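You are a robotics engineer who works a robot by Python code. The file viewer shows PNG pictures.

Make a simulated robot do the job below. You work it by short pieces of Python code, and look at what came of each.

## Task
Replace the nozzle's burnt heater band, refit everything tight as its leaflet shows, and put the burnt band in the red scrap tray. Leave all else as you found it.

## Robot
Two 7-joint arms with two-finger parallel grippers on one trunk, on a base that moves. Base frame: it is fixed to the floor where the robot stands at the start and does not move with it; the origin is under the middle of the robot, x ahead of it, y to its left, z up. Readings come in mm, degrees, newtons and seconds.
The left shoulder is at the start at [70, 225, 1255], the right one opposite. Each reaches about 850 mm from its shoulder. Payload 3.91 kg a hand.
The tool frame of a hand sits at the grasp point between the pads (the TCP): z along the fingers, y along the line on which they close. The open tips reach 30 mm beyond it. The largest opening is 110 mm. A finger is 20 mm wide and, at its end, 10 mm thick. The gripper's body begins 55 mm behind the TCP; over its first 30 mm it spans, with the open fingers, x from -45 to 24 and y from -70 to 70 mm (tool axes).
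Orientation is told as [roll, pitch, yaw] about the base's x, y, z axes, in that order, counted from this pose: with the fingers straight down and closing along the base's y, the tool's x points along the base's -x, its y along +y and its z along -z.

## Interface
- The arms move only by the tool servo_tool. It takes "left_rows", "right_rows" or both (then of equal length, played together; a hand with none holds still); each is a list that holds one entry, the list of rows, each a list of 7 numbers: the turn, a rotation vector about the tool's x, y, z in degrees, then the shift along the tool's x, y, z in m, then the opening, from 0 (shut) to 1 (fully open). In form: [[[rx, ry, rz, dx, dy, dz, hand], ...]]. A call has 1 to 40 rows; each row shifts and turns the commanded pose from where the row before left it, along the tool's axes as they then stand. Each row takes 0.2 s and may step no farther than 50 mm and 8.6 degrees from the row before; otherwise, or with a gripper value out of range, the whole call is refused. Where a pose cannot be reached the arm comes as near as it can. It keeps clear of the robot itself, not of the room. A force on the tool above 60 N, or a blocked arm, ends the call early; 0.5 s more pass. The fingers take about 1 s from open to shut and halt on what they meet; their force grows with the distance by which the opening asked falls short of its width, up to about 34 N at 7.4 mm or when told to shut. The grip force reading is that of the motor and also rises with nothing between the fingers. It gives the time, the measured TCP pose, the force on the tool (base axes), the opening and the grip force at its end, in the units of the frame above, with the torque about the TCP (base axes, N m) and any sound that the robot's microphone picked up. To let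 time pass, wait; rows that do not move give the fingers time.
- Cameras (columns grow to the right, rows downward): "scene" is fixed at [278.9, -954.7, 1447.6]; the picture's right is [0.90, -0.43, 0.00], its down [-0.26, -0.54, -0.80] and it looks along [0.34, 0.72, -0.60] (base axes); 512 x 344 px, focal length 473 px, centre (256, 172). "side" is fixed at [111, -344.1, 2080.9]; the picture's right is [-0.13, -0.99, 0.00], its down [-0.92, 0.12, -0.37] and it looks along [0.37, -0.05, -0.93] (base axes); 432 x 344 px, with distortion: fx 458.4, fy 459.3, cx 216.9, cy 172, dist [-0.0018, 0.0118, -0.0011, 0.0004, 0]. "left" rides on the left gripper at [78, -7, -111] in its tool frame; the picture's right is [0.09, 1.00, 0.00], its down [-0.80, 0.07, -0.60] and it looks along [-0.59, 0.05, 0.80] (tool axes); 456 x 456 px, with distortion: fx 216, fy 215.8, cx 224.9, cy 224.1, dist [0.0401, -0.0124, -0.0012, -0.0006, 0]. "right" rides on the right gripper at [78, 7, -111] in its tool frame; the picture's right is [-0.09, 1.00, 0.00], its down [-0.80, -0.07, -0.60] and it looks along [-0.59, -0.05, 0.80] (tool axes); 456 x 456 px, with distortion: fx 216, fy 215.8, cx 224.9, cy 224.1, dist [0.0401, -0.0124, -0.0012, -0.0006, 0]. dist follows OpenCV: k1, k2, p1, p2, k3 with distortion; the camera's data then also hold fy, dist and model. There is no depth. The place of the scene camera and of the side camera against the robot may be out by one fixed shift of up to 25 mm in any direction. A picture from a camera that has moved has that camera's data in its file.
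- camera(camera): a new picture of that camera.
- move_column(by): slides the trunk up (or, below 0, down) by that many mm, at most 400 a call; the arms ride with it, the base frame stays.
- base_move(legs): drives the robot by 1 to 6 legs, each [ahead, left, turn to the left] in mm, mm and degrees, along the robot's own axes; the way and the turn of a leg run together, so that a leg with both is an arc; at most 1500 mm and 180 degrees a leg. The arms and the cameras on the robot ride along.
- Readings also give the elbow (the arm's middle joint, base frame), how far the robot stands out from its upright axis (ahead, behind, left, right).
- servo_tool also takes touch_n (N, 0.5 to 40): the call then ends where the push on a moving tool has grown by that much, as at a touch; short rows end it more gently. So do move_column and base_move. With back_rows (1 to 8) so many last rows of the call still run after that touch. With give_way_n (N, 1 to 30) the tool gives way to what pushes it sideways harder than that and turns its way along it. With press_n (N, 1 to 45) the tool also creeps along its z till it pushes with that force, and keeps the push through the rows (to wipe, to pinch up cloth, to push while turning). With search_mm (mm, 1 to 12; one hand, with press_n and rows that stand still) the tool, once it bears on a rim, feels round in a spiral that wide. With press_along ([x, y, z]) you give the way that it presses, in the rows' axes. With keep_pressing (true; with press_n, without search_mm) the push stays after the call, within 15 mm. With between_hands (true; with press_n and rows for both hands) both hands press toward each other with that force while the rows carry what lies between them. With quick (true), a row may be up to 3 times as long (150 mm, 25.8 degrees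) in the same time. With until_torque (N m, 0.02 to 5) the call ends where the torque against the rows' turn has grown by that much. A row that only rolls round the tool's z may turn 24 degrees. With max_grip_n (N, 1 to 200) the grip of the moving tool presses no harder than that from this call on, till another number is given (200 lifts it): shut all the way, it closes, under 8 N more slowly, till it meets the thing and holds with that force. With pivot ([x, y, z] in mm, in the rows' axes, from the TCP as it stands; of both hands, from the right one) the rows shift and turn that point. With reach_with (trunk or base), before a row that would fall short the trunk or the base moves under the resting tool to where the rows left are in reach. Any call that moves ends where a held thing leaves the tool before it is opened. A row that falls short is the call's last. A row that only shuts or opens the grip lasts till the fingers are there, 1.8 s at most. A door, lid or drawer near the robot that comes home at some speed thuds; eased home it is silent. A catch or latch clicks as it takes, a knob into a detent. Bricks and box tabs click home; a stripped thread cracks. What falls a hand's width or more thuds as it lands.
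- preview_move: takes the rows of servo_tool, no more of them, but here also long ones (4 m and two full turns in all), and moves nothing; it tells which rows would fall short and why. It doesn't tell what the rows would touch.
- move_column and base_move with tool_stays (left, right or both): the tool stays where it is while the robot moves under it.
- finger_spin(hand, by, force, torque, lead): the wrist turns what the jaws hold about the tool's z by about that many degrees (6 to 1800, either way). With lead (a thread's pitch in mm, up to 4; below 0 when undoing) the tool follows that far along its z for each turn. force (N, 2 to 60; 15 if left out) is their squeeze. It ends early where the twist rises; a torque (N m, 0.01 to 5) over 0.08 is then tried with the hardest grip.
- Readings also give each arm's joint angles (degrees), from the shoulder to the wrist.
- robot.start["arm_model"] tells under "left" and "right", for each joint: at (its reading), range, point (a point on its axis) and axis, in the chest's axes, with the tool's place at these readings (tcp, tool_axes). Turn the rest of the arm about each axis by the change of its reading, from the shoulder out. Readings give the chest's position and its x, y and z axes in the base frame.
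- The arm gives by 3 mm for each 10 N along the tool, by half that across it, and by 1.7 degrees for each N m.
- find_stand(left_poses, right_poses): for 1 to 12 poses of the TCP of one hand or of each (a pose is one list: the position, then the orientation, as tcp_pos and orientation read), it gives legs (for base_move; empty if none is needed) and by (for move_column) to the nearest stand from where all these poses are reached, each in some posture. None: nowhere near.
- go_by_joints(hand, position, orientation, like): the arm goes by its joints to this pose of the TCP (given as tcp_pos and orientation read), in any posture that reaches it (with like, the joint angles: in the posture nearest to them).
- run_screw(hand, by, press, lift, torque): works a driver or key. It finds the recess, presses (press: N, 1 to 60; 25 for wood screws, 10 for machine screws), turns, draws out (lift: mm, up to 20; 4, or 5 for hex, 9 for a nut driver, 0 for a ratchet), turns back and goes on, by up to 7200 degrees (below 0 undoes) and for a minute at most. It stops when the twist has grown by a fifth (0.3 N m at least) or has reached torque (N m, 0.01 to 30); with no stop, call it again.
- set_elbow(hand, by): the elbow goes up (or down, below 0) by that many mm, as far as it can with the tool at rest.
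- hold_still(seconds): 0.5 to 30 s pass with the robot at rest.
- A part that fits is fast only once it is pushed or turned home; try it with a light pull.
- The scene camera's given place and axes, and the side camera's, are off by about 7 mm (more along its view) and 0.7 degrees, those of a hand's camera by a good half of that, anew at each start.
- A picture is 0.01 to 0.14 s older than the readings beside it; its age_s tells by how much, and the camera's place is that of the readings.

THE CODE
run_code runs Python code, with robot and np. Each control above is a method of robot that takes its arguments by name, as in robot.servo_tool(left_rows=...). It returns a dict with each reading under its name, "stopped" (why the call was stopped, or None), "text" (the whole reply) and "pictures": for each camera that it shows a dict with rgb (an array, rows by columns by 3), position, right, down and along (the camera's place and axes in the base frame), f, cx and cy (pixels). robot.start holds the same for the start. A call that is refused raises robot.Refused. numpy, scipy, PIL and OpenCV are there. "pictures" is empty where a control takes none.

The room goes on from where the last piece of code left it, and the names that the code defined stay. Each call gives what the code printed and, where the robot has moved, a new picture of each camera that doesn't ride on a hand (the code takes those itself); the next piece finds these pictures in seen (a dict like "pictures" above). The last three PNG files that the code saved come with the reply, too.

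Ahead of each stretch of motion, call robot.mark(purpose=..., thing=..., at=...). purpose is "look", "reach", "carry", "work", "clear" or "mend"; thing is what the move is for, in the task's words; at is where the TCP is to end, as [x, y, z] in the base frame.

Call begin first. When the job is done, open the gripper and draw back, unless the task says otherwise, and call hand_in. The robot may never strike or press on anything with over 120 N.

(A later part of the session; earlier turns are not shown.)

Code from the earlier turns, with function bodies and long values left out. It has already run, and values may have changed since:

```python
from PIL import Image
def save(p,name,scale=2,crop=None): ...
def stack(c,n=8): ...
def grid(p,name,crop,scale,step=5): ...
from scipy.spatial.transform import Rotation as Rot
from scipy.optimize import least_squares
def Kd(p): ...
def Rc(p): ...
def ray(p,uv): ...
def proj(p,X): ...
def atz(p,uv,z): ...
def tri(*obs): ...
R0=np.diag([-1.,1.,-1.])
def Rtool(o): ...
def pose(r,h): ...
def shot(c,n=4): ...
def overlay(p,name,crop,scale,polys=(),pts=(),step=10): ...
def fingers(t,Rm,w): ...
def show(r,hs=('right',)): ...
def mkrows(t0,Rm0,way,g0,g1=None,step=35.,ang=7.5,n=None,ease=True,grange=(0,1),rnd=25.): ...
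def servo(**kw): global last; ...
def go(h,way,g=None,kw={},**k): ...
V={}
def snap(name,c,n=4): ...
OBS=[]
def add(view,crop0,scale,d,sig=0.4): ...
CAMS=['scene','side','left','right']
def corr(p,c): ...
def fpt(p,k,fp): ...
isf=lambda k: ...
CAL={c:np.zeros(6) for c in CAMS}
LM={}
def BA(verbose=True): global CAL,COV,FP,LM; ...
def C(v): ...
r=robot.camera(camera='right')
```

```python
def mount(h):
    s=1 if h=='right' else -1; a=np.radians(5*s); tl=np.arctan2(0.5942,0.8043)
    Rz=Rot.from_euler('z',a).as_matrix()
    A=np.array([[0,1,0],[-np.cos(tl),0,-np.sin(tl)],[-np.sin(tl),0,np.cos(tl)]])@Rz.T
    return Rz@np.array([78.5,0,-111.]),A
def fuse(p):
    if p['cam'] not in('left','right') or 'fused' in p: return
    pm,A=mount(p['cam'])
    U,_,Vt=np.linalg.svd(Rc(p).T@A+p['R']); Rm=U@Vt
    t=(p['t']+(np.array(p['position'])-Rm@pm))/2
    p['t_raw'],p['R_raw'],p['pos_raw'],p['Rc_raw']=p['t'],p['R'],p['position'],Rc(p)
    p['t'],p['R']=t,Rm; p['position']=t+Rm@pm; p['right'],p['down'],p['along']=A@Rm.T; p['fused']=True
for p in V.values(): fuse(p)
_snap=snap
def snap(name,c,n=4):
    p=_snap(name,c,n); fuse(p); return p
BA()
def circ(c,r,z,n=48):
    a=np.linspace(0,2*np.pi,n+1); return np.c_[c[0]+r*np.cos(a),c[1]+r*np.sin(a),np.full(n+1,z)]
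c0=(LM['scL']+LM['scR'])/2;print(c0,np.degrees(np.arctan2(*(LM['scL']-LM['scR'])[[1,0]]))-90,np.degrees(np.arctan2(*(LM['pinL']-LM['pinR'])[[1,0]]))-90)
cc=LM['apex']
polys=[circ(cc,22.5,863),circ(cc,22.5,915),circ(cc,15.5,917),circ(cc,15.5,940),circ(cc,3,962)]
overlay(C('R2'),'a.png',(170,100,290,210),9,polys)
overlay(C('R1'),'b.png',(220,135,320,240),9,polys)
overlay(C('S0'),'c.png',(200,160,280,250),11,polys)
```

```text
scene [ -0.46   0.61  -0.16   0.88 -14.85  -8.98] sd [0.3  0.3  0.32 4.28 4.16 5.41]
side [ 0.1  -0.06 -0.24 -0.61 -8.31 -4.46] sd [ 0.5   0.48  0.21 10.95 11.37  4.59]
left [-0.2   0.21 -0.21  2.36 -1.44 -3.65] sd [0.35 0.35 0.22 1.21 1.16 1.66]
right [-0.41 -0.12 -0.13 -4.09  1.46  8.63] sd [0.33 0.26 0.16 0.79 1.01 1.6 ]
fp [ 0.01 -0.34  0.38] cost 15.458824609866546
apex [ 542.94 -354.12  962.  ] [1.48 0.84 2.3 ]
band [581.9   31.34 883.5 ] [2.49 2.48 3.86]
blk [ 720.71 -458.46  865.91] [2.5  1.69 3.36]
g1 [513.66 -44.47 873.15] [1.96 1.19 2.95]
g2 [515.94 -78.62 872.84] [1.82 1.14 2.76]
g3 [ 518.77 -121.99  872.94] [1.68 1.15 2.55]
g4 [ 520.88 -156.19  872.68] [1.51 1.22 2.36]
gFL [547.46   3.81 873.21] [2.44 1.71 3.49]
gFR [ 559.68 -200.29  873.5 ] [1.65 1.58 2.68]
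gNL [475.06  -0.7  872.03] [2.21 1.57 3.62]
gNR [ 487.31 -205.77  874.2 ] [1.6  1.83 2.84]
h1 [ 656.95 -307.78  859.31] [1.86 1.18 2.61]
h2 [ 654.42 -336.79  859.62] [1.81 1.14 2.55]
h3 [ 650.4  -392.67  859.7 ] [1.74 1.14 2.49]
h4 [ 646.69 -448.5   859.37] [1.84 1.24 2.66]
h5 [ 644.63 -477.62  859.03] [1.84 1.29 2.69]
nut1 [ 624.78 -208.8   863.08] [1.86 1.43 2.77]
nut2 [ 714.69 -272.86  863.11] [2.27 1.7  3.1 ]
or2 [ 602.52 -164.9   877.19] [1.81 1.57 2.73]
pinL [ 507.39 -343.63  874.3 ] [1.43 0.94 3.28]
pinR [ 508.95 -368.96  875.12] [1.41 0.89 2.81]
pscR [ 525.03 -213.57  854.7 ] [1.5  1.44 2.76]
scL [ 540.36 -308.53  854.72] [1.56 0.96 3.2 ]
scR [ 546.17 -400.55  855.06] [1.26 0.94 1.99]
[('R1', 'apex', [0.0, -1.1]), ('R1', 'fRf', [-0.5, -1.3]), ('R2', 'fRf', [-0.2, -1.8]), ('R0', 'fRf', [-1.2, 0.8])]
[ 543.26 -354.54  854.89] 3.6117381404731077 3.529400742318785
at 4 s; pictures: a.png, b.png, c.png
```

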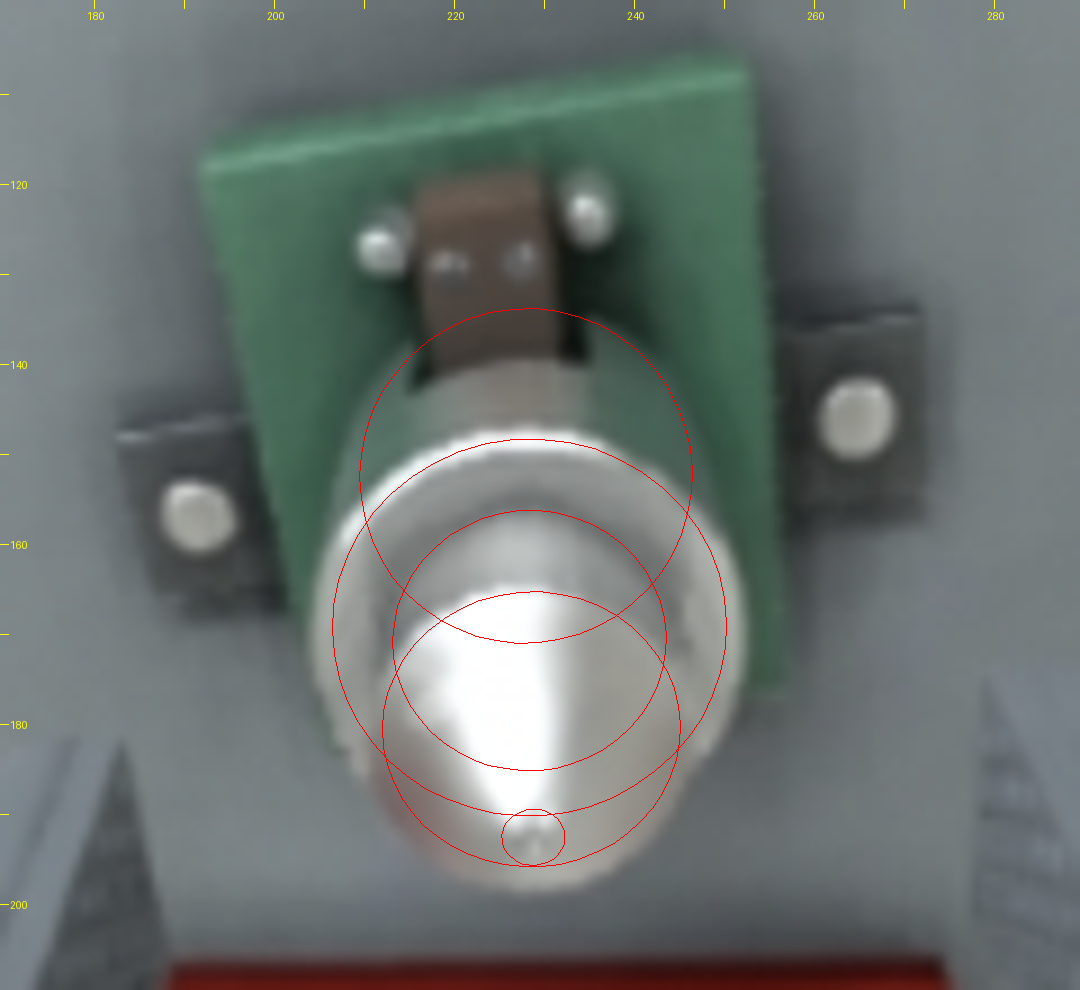

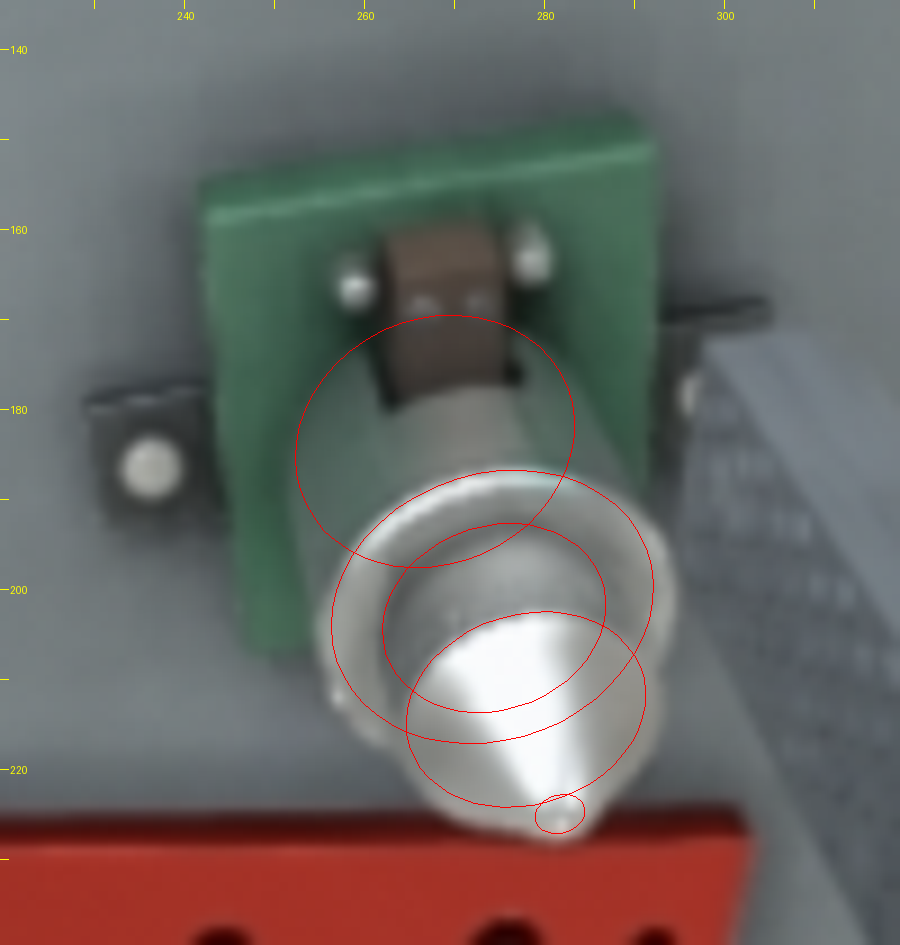

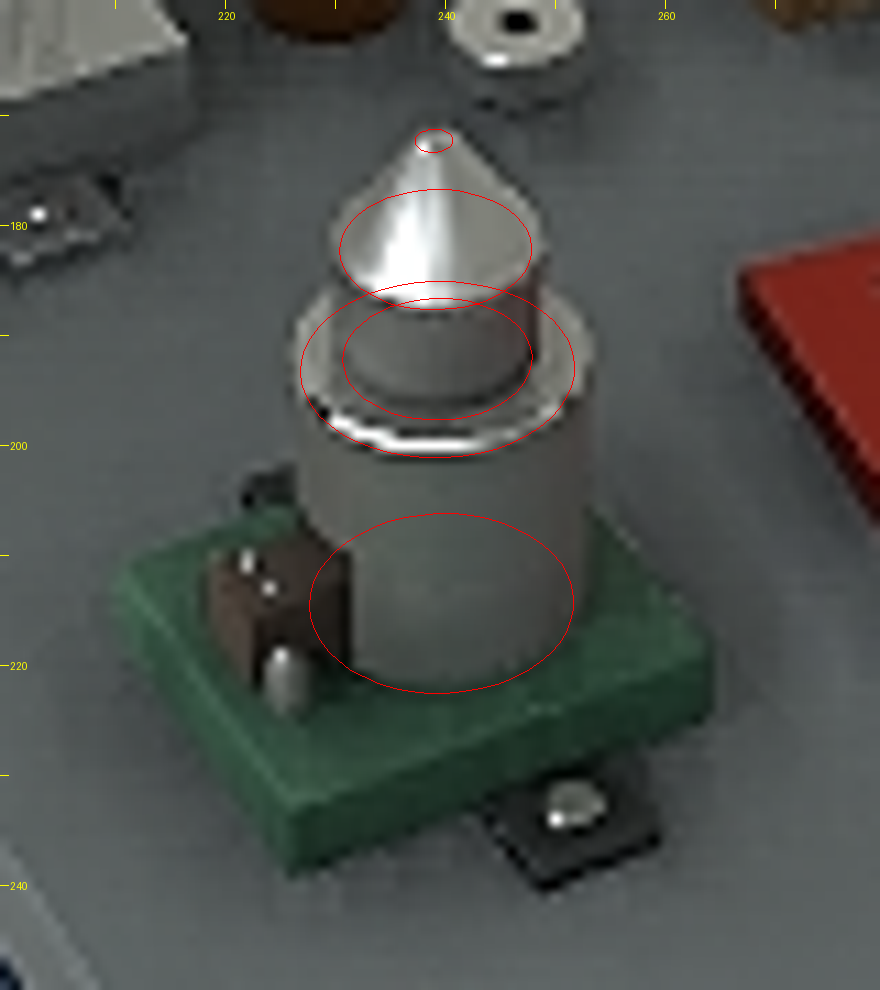

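```python
AX=np.array([543.3,-354.4]);YAW=3.6
robot.mark(purpose='reach',thing="nozzle's tip",at=[543.3,-354.4,954])
go('right',[([*AX,990],YAW),([*AX,954],YAW)],g=0.44,step=20,rnd=12)
snap('R3','right');snap('S3','scene')
polys=[circ(AX,24.5,865),circ(AX,24.5,919),circ(AX,17,919),circ(AX,17,942),circ(AX,3,962)]
p=V['R3'];print(p['t'])
overlay(C('R3'),'a.png',(150,90,320,265),6,polys+fingers(p['t'],p['R'],p['w']))
overlay(C('S3'),'b.png',(200,140,290,250),9,polys+fingers(p['t'],p['R'],p['w']))
```

```text
t 5.3 stopped: None
right [542.5, -355.1, 953.3] [0.0, 0.1, 3.6] F [0.0, 0.7, 0.6] M [-0.04, -0.02, 0.04] w 48.6 gf 0.0 j [-58.6, 141.7, 28.0, 85.1, -50.4, 27.1, 129.6]
{"right joints allow a turn about the tool's z of": [50.0, -300.0]}
[ 542.93 -355.02  952.82]
at 5 s; pictures: scene, side, a.png, b.png
```

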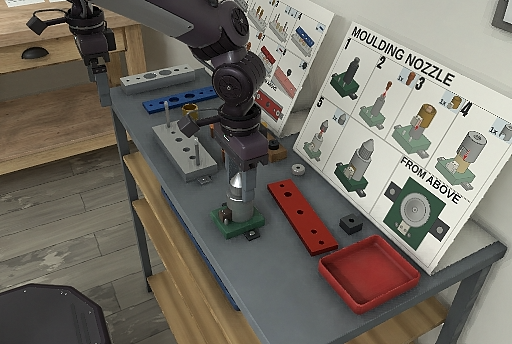

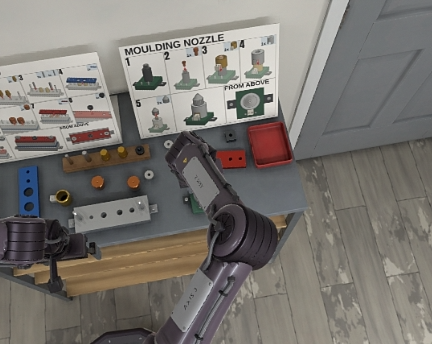

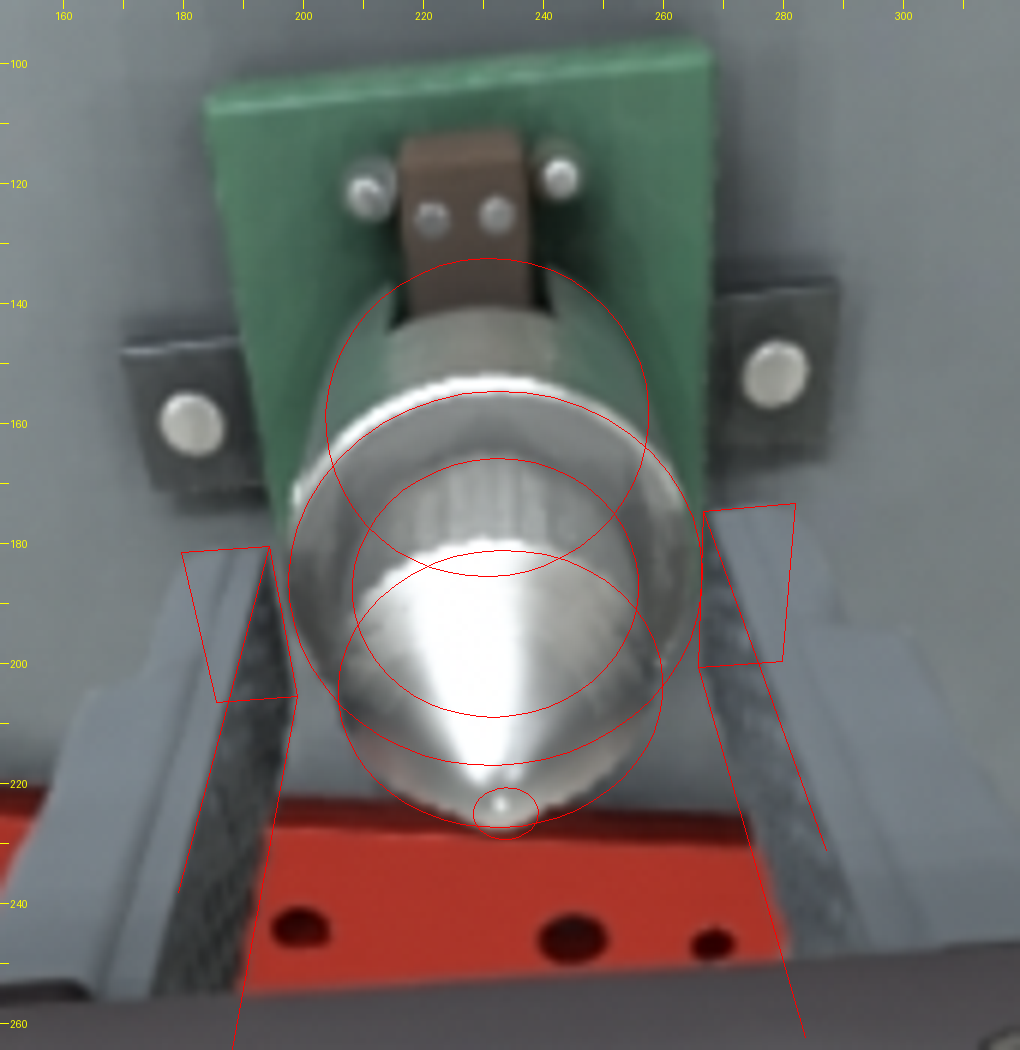

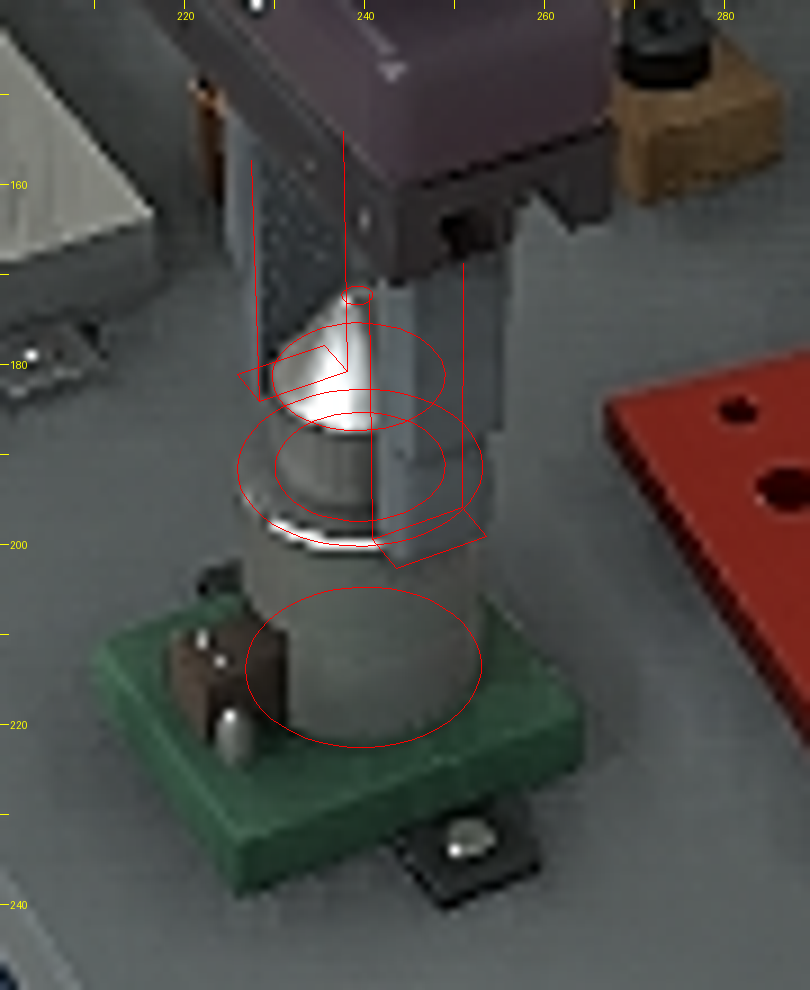

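```python
add('R3',(150,90),6,dict(scR=(191,423),scL=(775,373),pinR=(366,195,.7),pinL=(561,179,.7),h3=(300,929),h2=(572,940),h1=(712,945),apex=(502,806,1),fLn=(268,545,.8),fLf=(297,700,1),fRn=(706,510,.8)))
BA(False);print(CAL,LM['apex'],(LM['scL']+LM['scR'])/2)
robot.mark(purpose='work',thing="nozzle's tip",at=[543,-355,956])
r=robot.finger_spin(hand='right',by=-360,force=25,torque=1.5,lead=-2.5);last=r;show(r);print(r['text'][:300])
snap('R4','right');snap('S4','scene')
p=V['R4'];print(p['t'])
overlay(C('R4'),'a.png',(150,90,320,265),6,polys+fingers(p['t'],p['R'],p['w']))
overlay(C('S4'),'b.png',(200,140,290,250),9,polys)
```

```text
{'scene': array([ -0.6 ,   0.64,  -0.07,   0.5 , -16.07,  -7.9 ]), 'side': array([ -0.  ,  -0.06,  -0.17,  -0.12, -10.04,  -4.15]), 'left': array([-0.06,  0.18, -0.16,  2.41, -1.13, -3.23]), 'right': array([-0.27, -0.25, -0.16, -3.72,  1.79,  9.07])} [ 542.98 -354.42  961.49] [ 542.75 -355.1   854.22]
t 30.8 stopped: None
right [541.1, -353.7, 956.6] [-0.7, 0.1, -176.5] F [-0.4, 0.6, 0.0] M [0.01, 0.0, -0.01] w 51.7 gf 0.0 j [-57.9, 140.8, 28.2, 85.6, -50.7, 27.4, -51.0]
{'fingers rolled': -360.0, 'strokes': 3}
t: 30.8
left_tcp_pos: [374.6, -31.5, 1031.5]
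left_orientation: [0.0, 0.1, 0.1]
left_wrist_force: [0.0, -0.2, -0.7]
left_mean force: [0.03, -0.26, -0.22]
left_moment: [-0.02, 0.0, 0.03]
left_grip_width: 110.1
left_grip_force: 0.0
left_joint angles: [114.7, 8.2, -105.2, 108.6, -71.3, 19.4, -169.7]
lef
[ 541.52 -354.38  956.51]
at 31 s; pictures: scene, side, a.png, b.png
```

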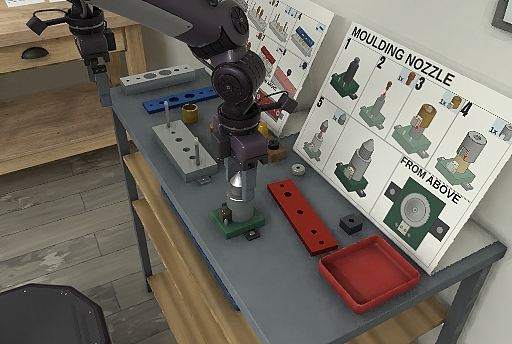

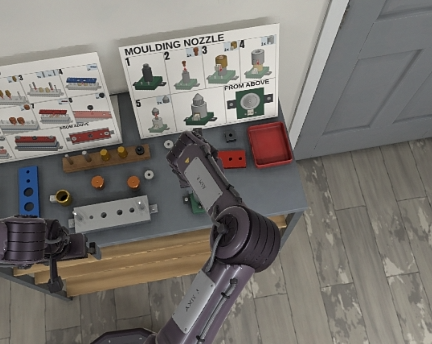

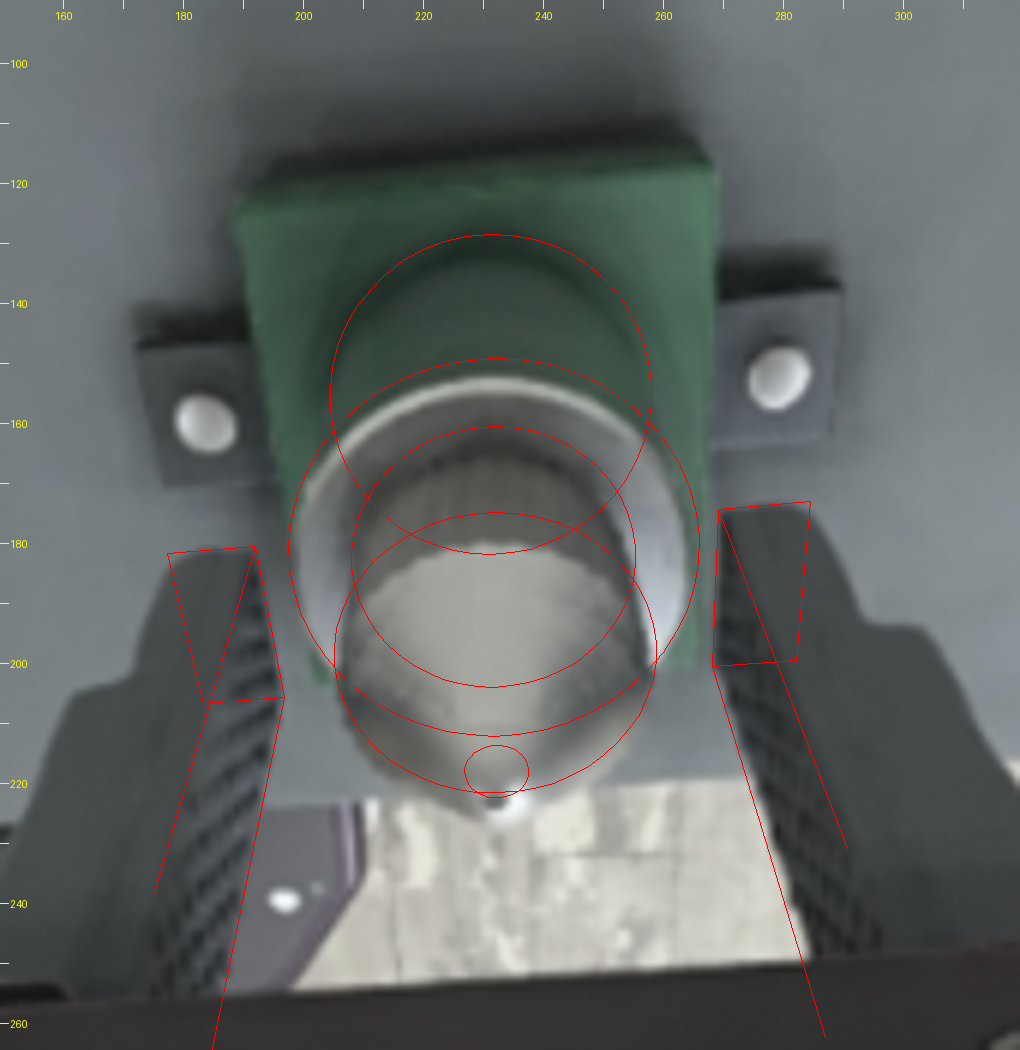

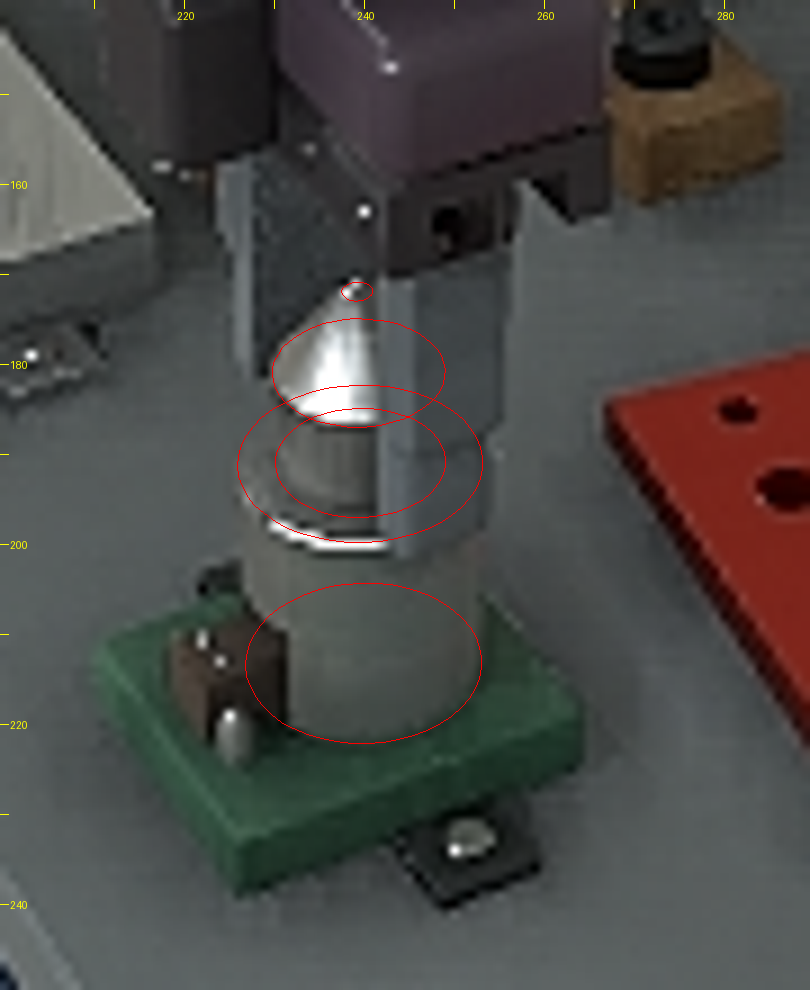

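```python
add('R4',(150,90),6,dict(scL=(205,423),scR=(779,377),fLn=(254,545,.8),fLf=(284,700,1),fRn=(720,510,.8),fRf=(713,665,1)))
BA(False);print(CAL,LM['apex'],(LM['scL']+LM['scR'])/2,FP)
AX=((LM['scL']+LM['scR'])/2)[:2]
a=np.hstack([np.asarray(Image.fromarray(V[k]['rgb']).crop((222,165,246,205)).resize((480,800),Image.BICUBIC)) for k in('S0','S3','S4')]);Image.fromarray(a).save('c.png')
for k in('S0','S3','S4'):
    g=V[k]['rgb'].astype(float).mean(2); print(k,g[183:190,236:239].mean(1).round(),g[192:200,235:239].mean(1).round())
def nz(dz=0): return [circ(AX,24.5,864),circ(AX,24.5,917.5),circ(AX,17,917.5+dz),circ(AX,17,941+dz),circ(AX,3,961.5+dz)]
overlay(C('R3'),'a.png',(170,110,300,240),7,nz())
overlay(C('R4'),'b.png',(170,110,300,240),7,nz(1.5))
```

```text
{'scene': array([ -0.42,   0.44,   0.04,   2.56, -14.02,  -6.93]), 'side': array([ -0.08,  -0.09,  -0.18,   0.18, -10.96,  -2.86]), 'left': array([-0.14,  0.08, -0.14,  2.72, -1.29, -3.96]), 'right': array([-0.1 , -0.06, -0.09, -4.27,  2.35,  8.21])} [ 542.23 -354.27  962.57] [ 541.56 -354.56  855.87] [ 0.02 -0.17  0.45]
S0 [255. 255. 255. 254. 207.  77.  91.] [94. 92. 95. 87. 59. 78. 81. 83.]
S3 [255. 255. 255. 254. 208.  70.  87.] [90. 88. 95. 88. 58. 75. 81. 79.]
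S4 [255. 255. 254. 255.  61.  87.  86.] [87. 87. 95. 84. 65. 72. 83. 80.]
at 31 s; pictures: c.png, a.png, b.png
```

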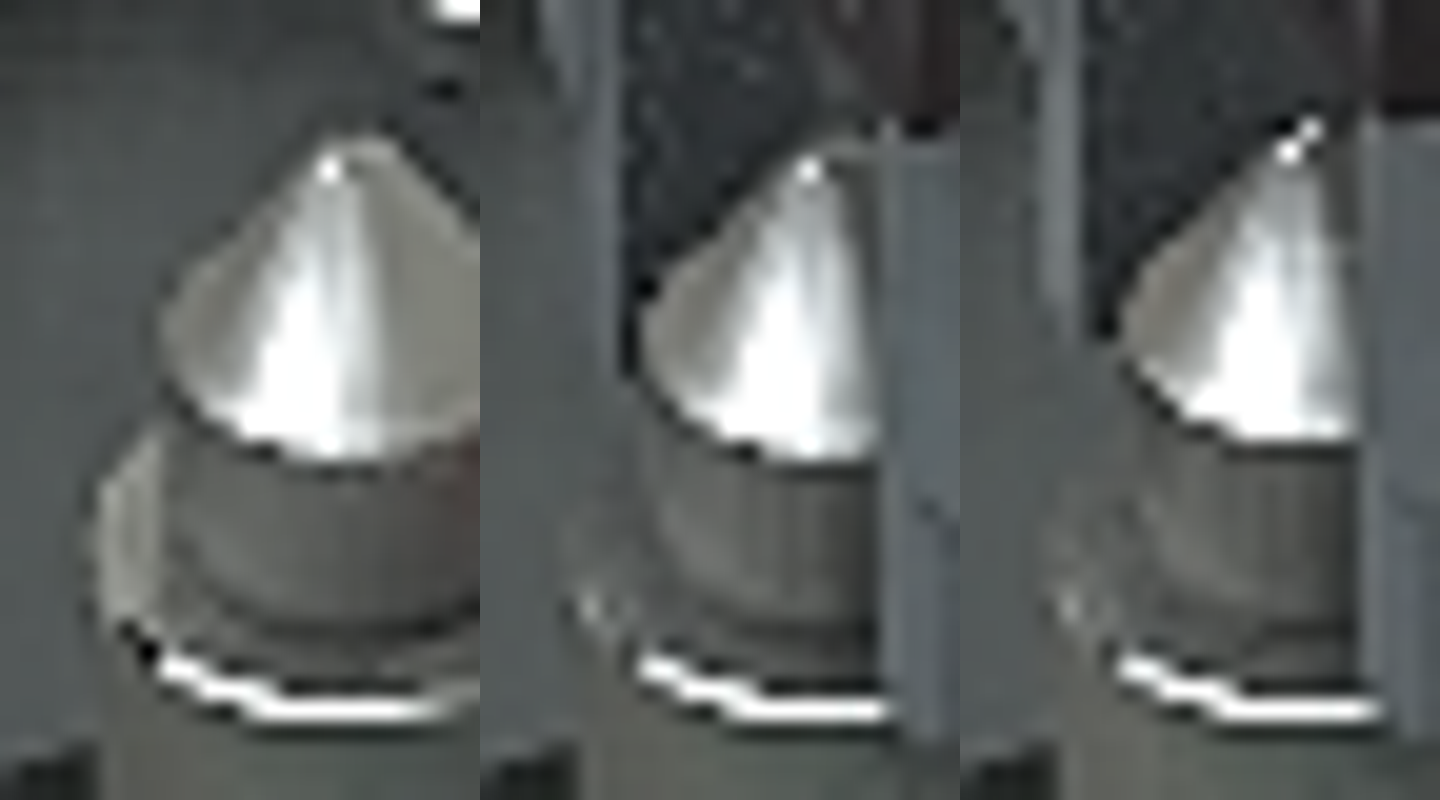

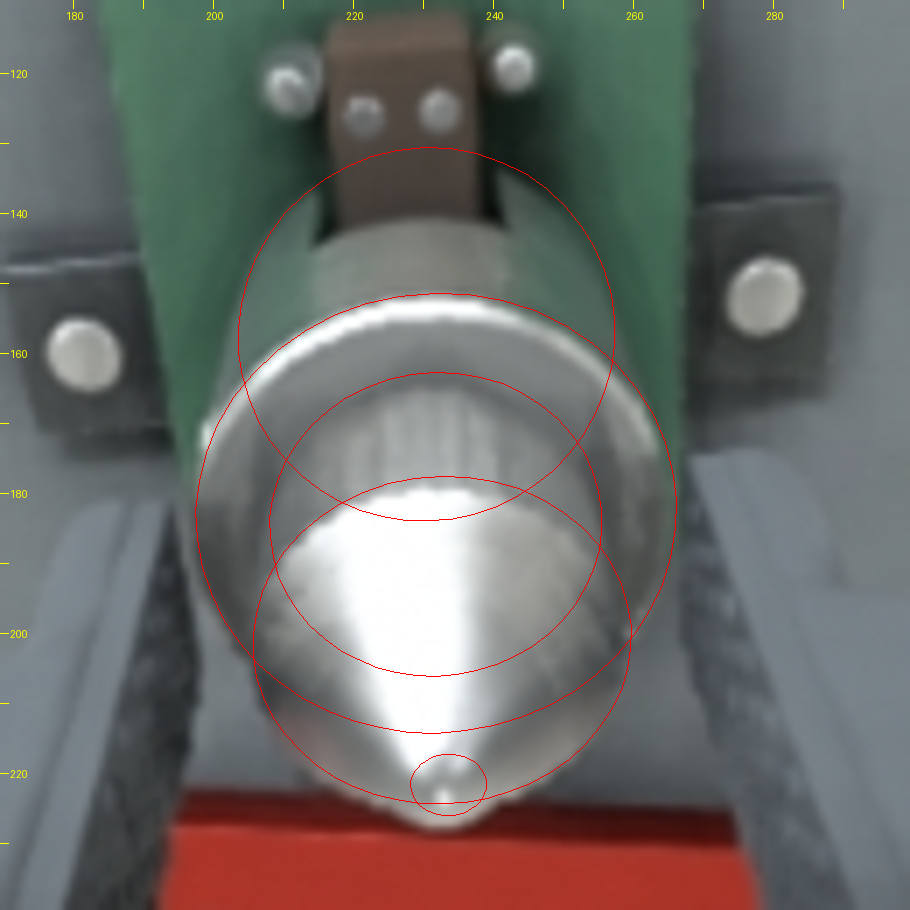

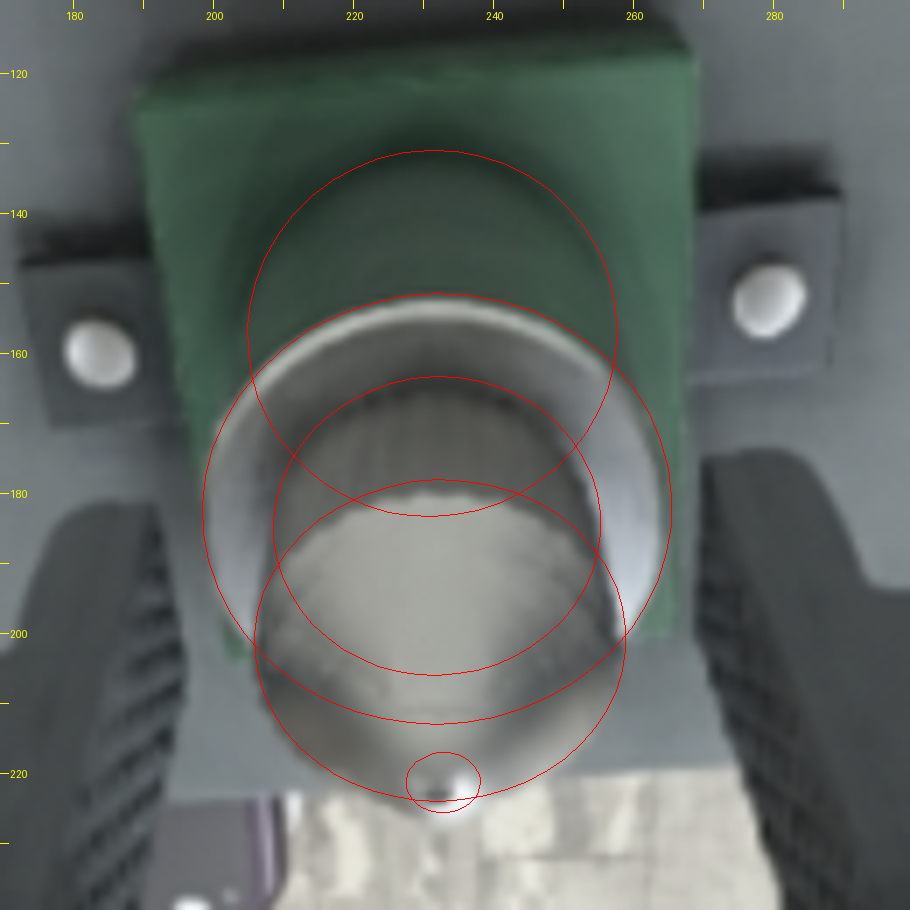

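```python
robot.mark(purpose='work',thing="nozzle's tip",at=[542,-354.5,962])
r=robot.finger_spin(hand='right',by=-1800,force=20,torque=1.0,lead=-1.5);last=r;show(r)
print([l for l in r['text'].split('\n') if not l.startswith(('left_','right_'))])
snap('R5','right');snap('S5','scene')
p=V['R5'];print(p['t'])
overlay(C('R5'),'a.png',(150,90,320,265),6,nz()[:2])
overlay(C('S5'),'b.png',(200,140,290,250),9,nz()[:2])
```

```text
t 93.5 stopped: None
right [541.7, -354.6, 958.9] [0.1, 1.0, -56.3] F [0.0, -0.6, 0.0] M [-0.02, 0.0, 0.01] w 51.7 gf 0.0 j [-54.3, 146.3, 18.6, 86.8, -41.0, 32.2, -165.3]
{'fingers rolled': -420.0, 'strokes': 8}
['t: 93.5', 'trunk travel left (down, up): [-749.0, 191.0]', 'robot x, y, heading: [-0.5, -2.9, -0.0]', 'stands out: [603.0, 265.0, 312.0, 462.0]', 'chest position: [5.0, -2.2, 1253.9]', 'chest axes: [[1.0, 0.0, -0.0044], [0.0, 1.0, 0.0015], [0.0044, -0.0015, 1.0]]', 'fingers rolled: -420.0', 'strokes: 8']
[ 542.94 -354.97  958.59]
at 94 s; pictures: scene, side, a.png, b.png
```

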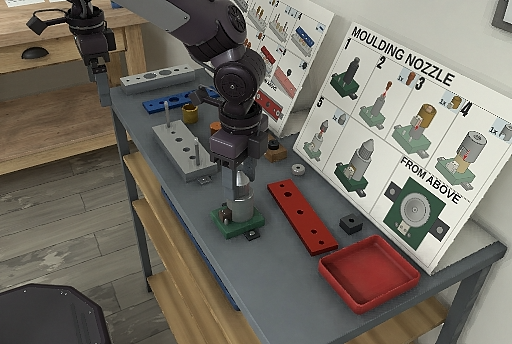

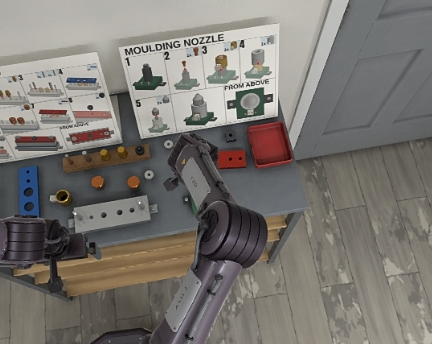

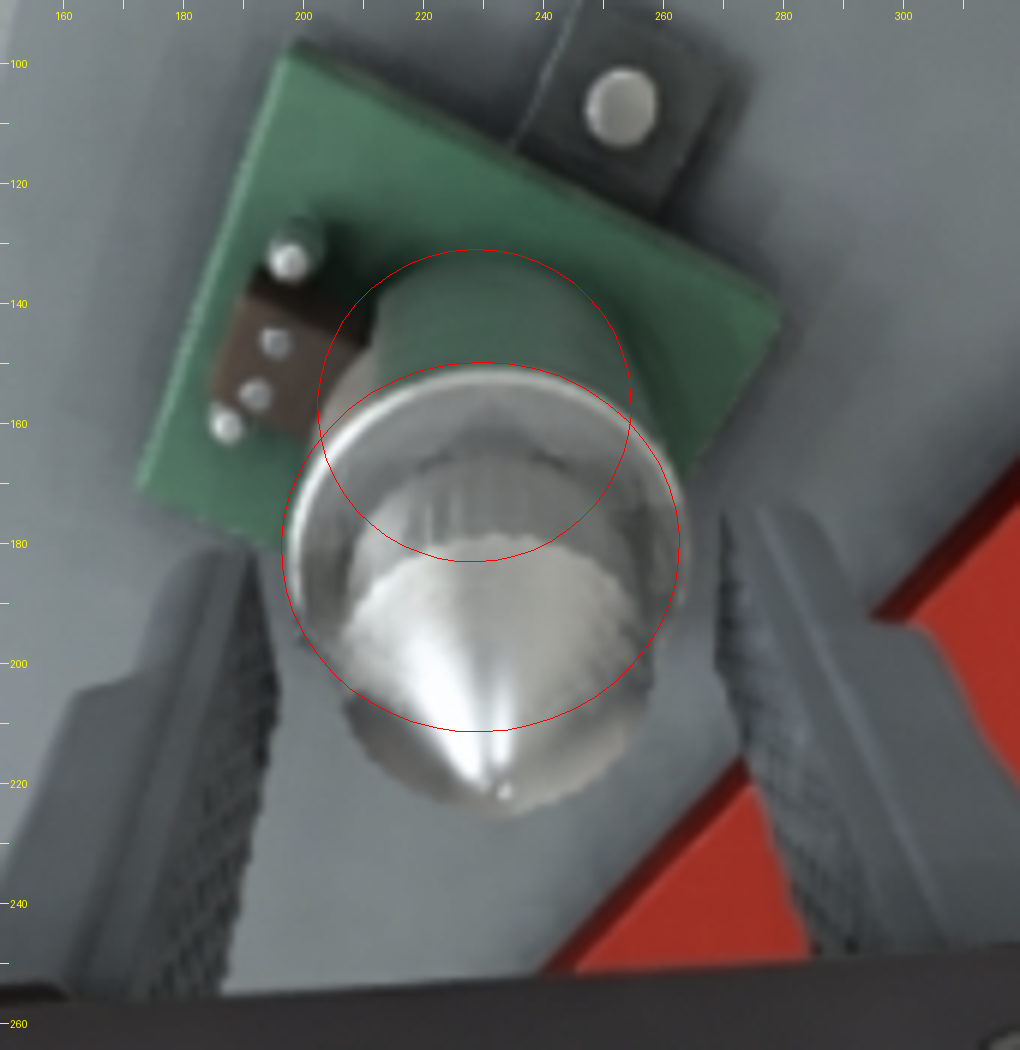

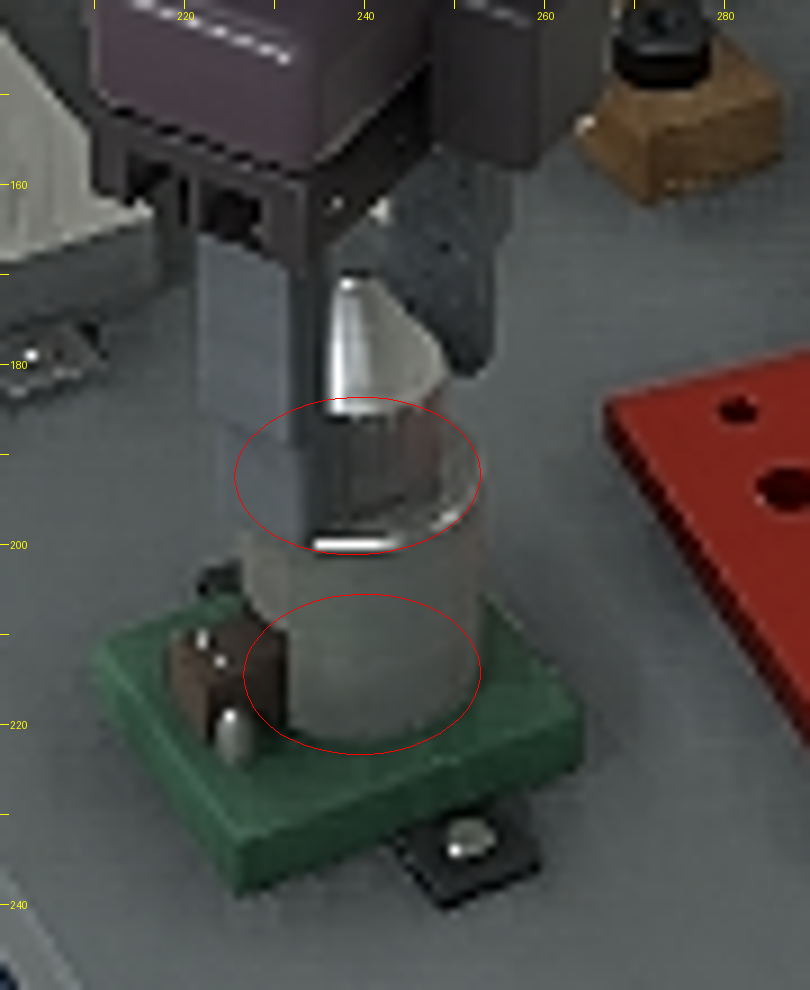

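```python
add('R5',(150,90),6,dict(scL=(621,107),pinL=(289,261,.7),pinR=(227,425,.7),fLn=(254,547,.8),fRn=(721,510,.8)))
BA(False);print(CAL,LM['apex'],(LM['scL']+LM['scR'])/2,FP)
def eul(Rm): return Rot.from_matrix(Rm@R0.T).as_euler('xyz',degrees=True)
for v in['R3','R4','R5']:
    p=V[v];print(v,p['t_raw'],p['t'],p['R_raw'][:,2]*57.3,p['R'][:,2]*57.3)
rows=[[0,0,23,0,0,0,0.4]]*13
print(robot.preview_move(right_rows=[rows])['text'])
```

```text
{'scene': array([ -0.38,   0.48,  -0.03,   2.01, -13.72,  -6.81]), 'side': array([ -0.06,  -0.11,  -0.19,   0.46, -10.99,  -3.04]), 'left': array([-0.19,  0.05, -0.18,  2.82, -1.38, -4.16]), 'right': array([-0.2 , -0.06, -0.1 , -4.29,  2.13,  7.98])} [ 542.2  -354.29  962.83] [ 541.76 -354.55  856.25] [ 0.02 -0.13  0.49]
R3 [ 542.5 -355.1  953.3] [ 542.93 -355.02  952.82] [ -0.1   -0.01 -57.3 ] [ -0.11  -0.02 -57.3 ]
R4 [ 541.1 -353.7  956.6] [ 541.52 -354.38  956.51] [  0.06   0.7  -57.3 ] [  0.01   0.7  -57.3 ]
R5 [ 541.7 -354.6  958.9] [ 542.94 -354.97  958.59] [ -0.47   0.89 -57.29] [ -0.42   0.88 -57.29]
every row is in reach
at 94 s; pictures: scene, side
```

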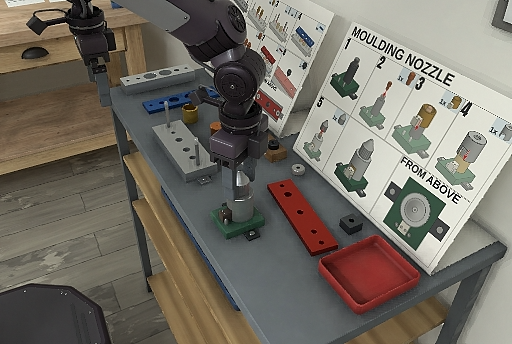

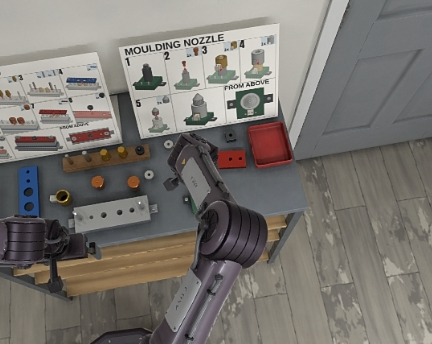

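```python
AX=np.array([541.9,-354.5])
def here(h):
    p=snap('_tmp',h,1); return p['t'],p['R']
def row_to(t,Rm,tn,Rn,g):
    return [*map(float,Rot.from_matrix(Rm.T@Rn).as_rotvec(degrees=True)),*map(float,Rm.T@(np.array(tn)-t)/1000),float(g)]
def roll(total,g,dz=0.,mx=23.5):
    n=int(np.ceil(abs(total)/mx+1)); w=np.ones(n); w[0]=w[-1]=0.5; w/=w.sum()
    return [[0,0,float(total*a),0,0,float(dz*a/1000),float(g)] for a in w]
t,Rm=here('right'); y=eul(Rm)[2]
rows=[row_to(t,Rm,[*AX,957.5],Rtool([0,0,y-5]),0.42)]+roll(298,0.40)
robot.mark(purpose='work',thing="nozzle's tip",at=[*AX,958])
r=servo(right_rows=[rows]);show(r)
t,Rm=here('right');print(t,Rm[:,2]*57.3)
```

```text
t 96.9 stopped: None
right [540.7, -353.3, 958.5] [0.0, -0.1, 0.7] F [0.5, 0.6, 0.2] M [-0.01, -0.01, 0.02] w 43.7 gf 0.1 j [-64.0, 135.4, 41.2, 83.7, -61.9, 20.9, 125.9]
{"right joints allow a turn about the tool's z of": [40.0, -310.0]}
[ 541.14 -353.85  958.04] [  0.05  -0.02 -57.3 ]
at 97 s; pictures: scene, side
```

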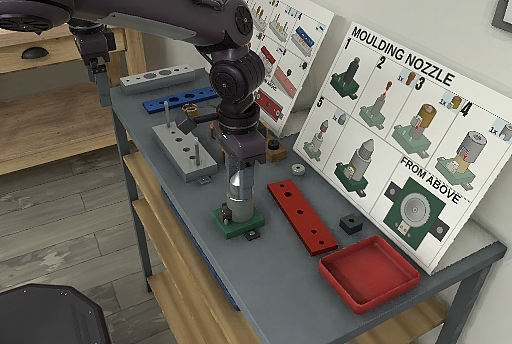

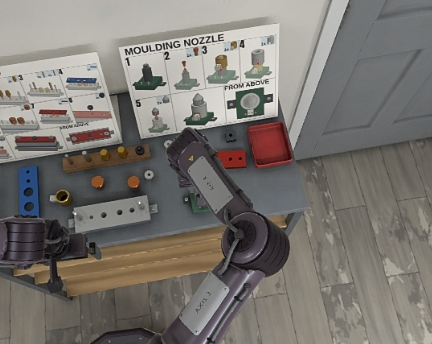

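```python
def still(g,n=1): return [[0,0,0,0,0,0,float(g)]]*n
def mf(r,h='right'): return r.get(h+'_mean force')
r=servo(right_rows=[still(0.0)+still(0.0,2)],max_grip_n=20);show(r);print(mf(r))
snap('R6','right')
r=servo(right_rows=[roll(-270,0)+[[0,0,0,0,0,-0.0026,0]]+still(0,3)]);show(r);print(mf(r))
snap('R7','right');snap('S7','scene')
a=np.hstack([np.asarray(Image.fromarray(V[k]['rgb']).crop((170,100,300,250)).resize((650,750),Image.BICUBIC)) for k in('R6','R7')]);Image.fromarray(a).save('a.png')
```

```text
t 98.5 stopped: None
right [540.4, -353.0, 958.2] [0.1, 0.0, 0.7] F [-2.4, 1.5, 0.1] M [-0.03, -0.02, -0.03] w 33.5 gf 20.2 j [-64.1, 135.4, 41.2, 83.6, -61.9, 21.1, 125.7]
{"right joints allow a turn about the tool's z of": [40.0, -310.0]}
[-1.09, 0.68, -0.17]
t 102.0 stopped: None
right [541.8, -353.4, 958.6] [0.0, 0.1, -88.7] F [3.8, 3.2, -4.6] M [-0.09, -0.06, 0.0] w 33.5 gf 19.7 j [-56.5, 142.2, 25.9, 86.7, -48.9, 27.8, -136.9]
{"right joints allow a turn about the tool's z of": [310.0, -40.0]}
[2.96, 3.95, -4.52]
at 102 s; pictures: scene, side, a.png
```

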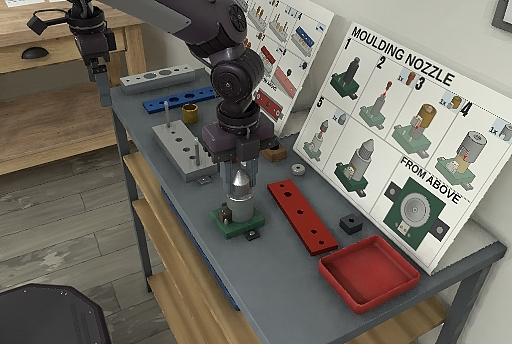

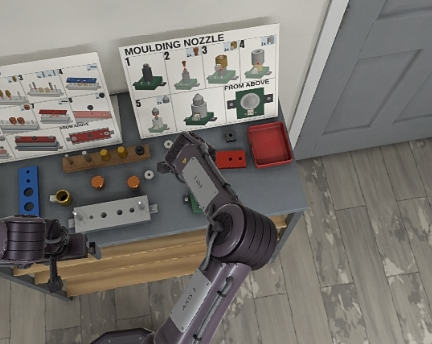

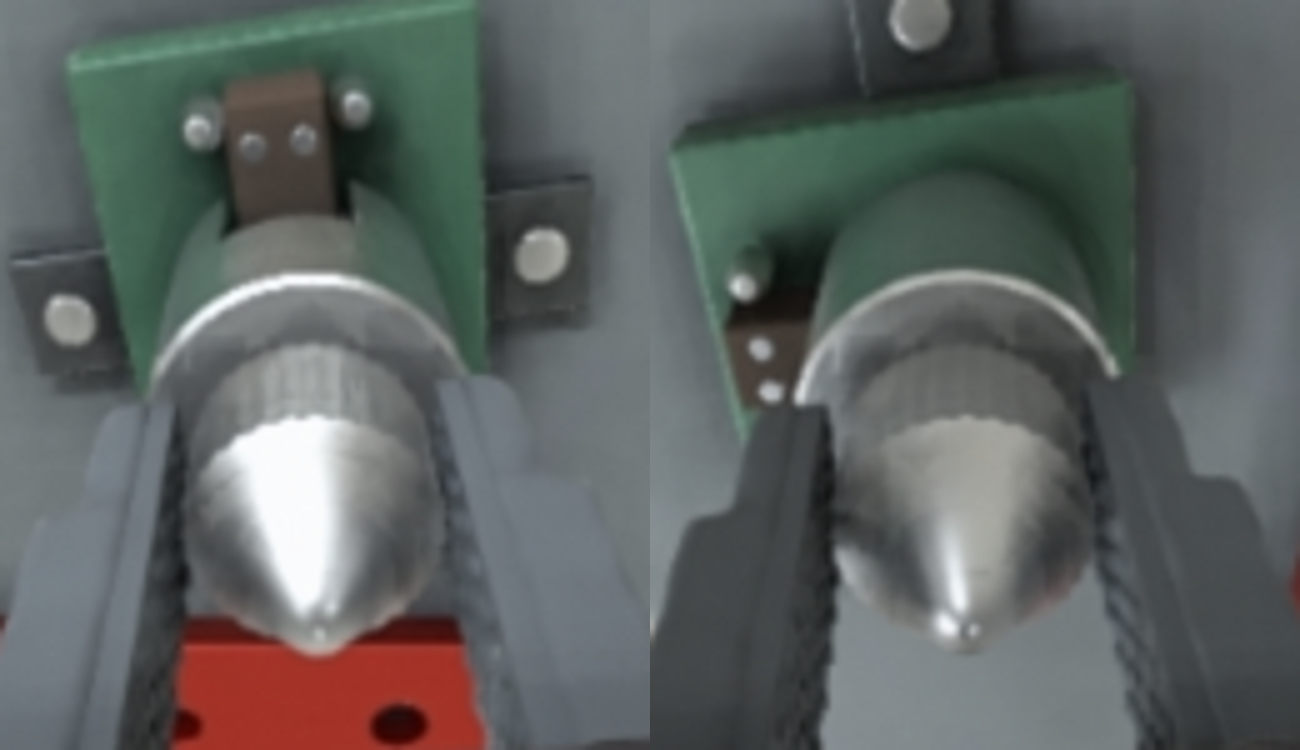

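```python
def undo_stroke():
    r=servo(right_rows=[still(0.40)+[[0,0,0,0,0,0.0014,0.40]]+roll(280,0.40)+still(0)+roll(-280,0)+[[0,0,0,0,0,-0.0026,0]]+still(0,3)],max_grip_n=20);show(r);print(mf(r));return r
for i in range(3):
    r=undo_stroke()
    snap('R8_%d'%i,'right')
    if r['stopped'] or mf(r)[2]>-2.5: break
snap('S8','scene')
save(V['R8_%d'%i],'a.png',5,(170,100,300,250));save(V['S8'],'b.png',9,(200,140,290,250))
```

```text
t 111.4 stopped: None
right [542.7, -353.5, 960.5] [0.0, -0.1, -89.2] F [2.4, 1.2, -4.1] M [-0.04, -0.02, 0.02] w 32.7 gf 20.7 j [-56.1, 143.0, 24.8, 86.8, -48.0, 28.3, -135.7]
{"right joints allow a turn about the tool's z of": [310.0, -40.0]}
[2.07, 1.03, -4.16]
t 120.4 stopped: None
right [541.1, -353.7, 961.3] [0.1, 0.0, -89.1] F [2.5, 0.1, -1.0] M [0.01, -0.09, -0.03] w 33.5 gf 19.1 j [-55.0, 143.8, 23.0, 87.3, -46.3, 29.1, -134.8]
{"right joints allow a turn about the tool's z of": [310.0, -40.0]}
[2.73, 0.57, -1.74]
at 120 s; pictures: scene, side, a.png, b.png
```

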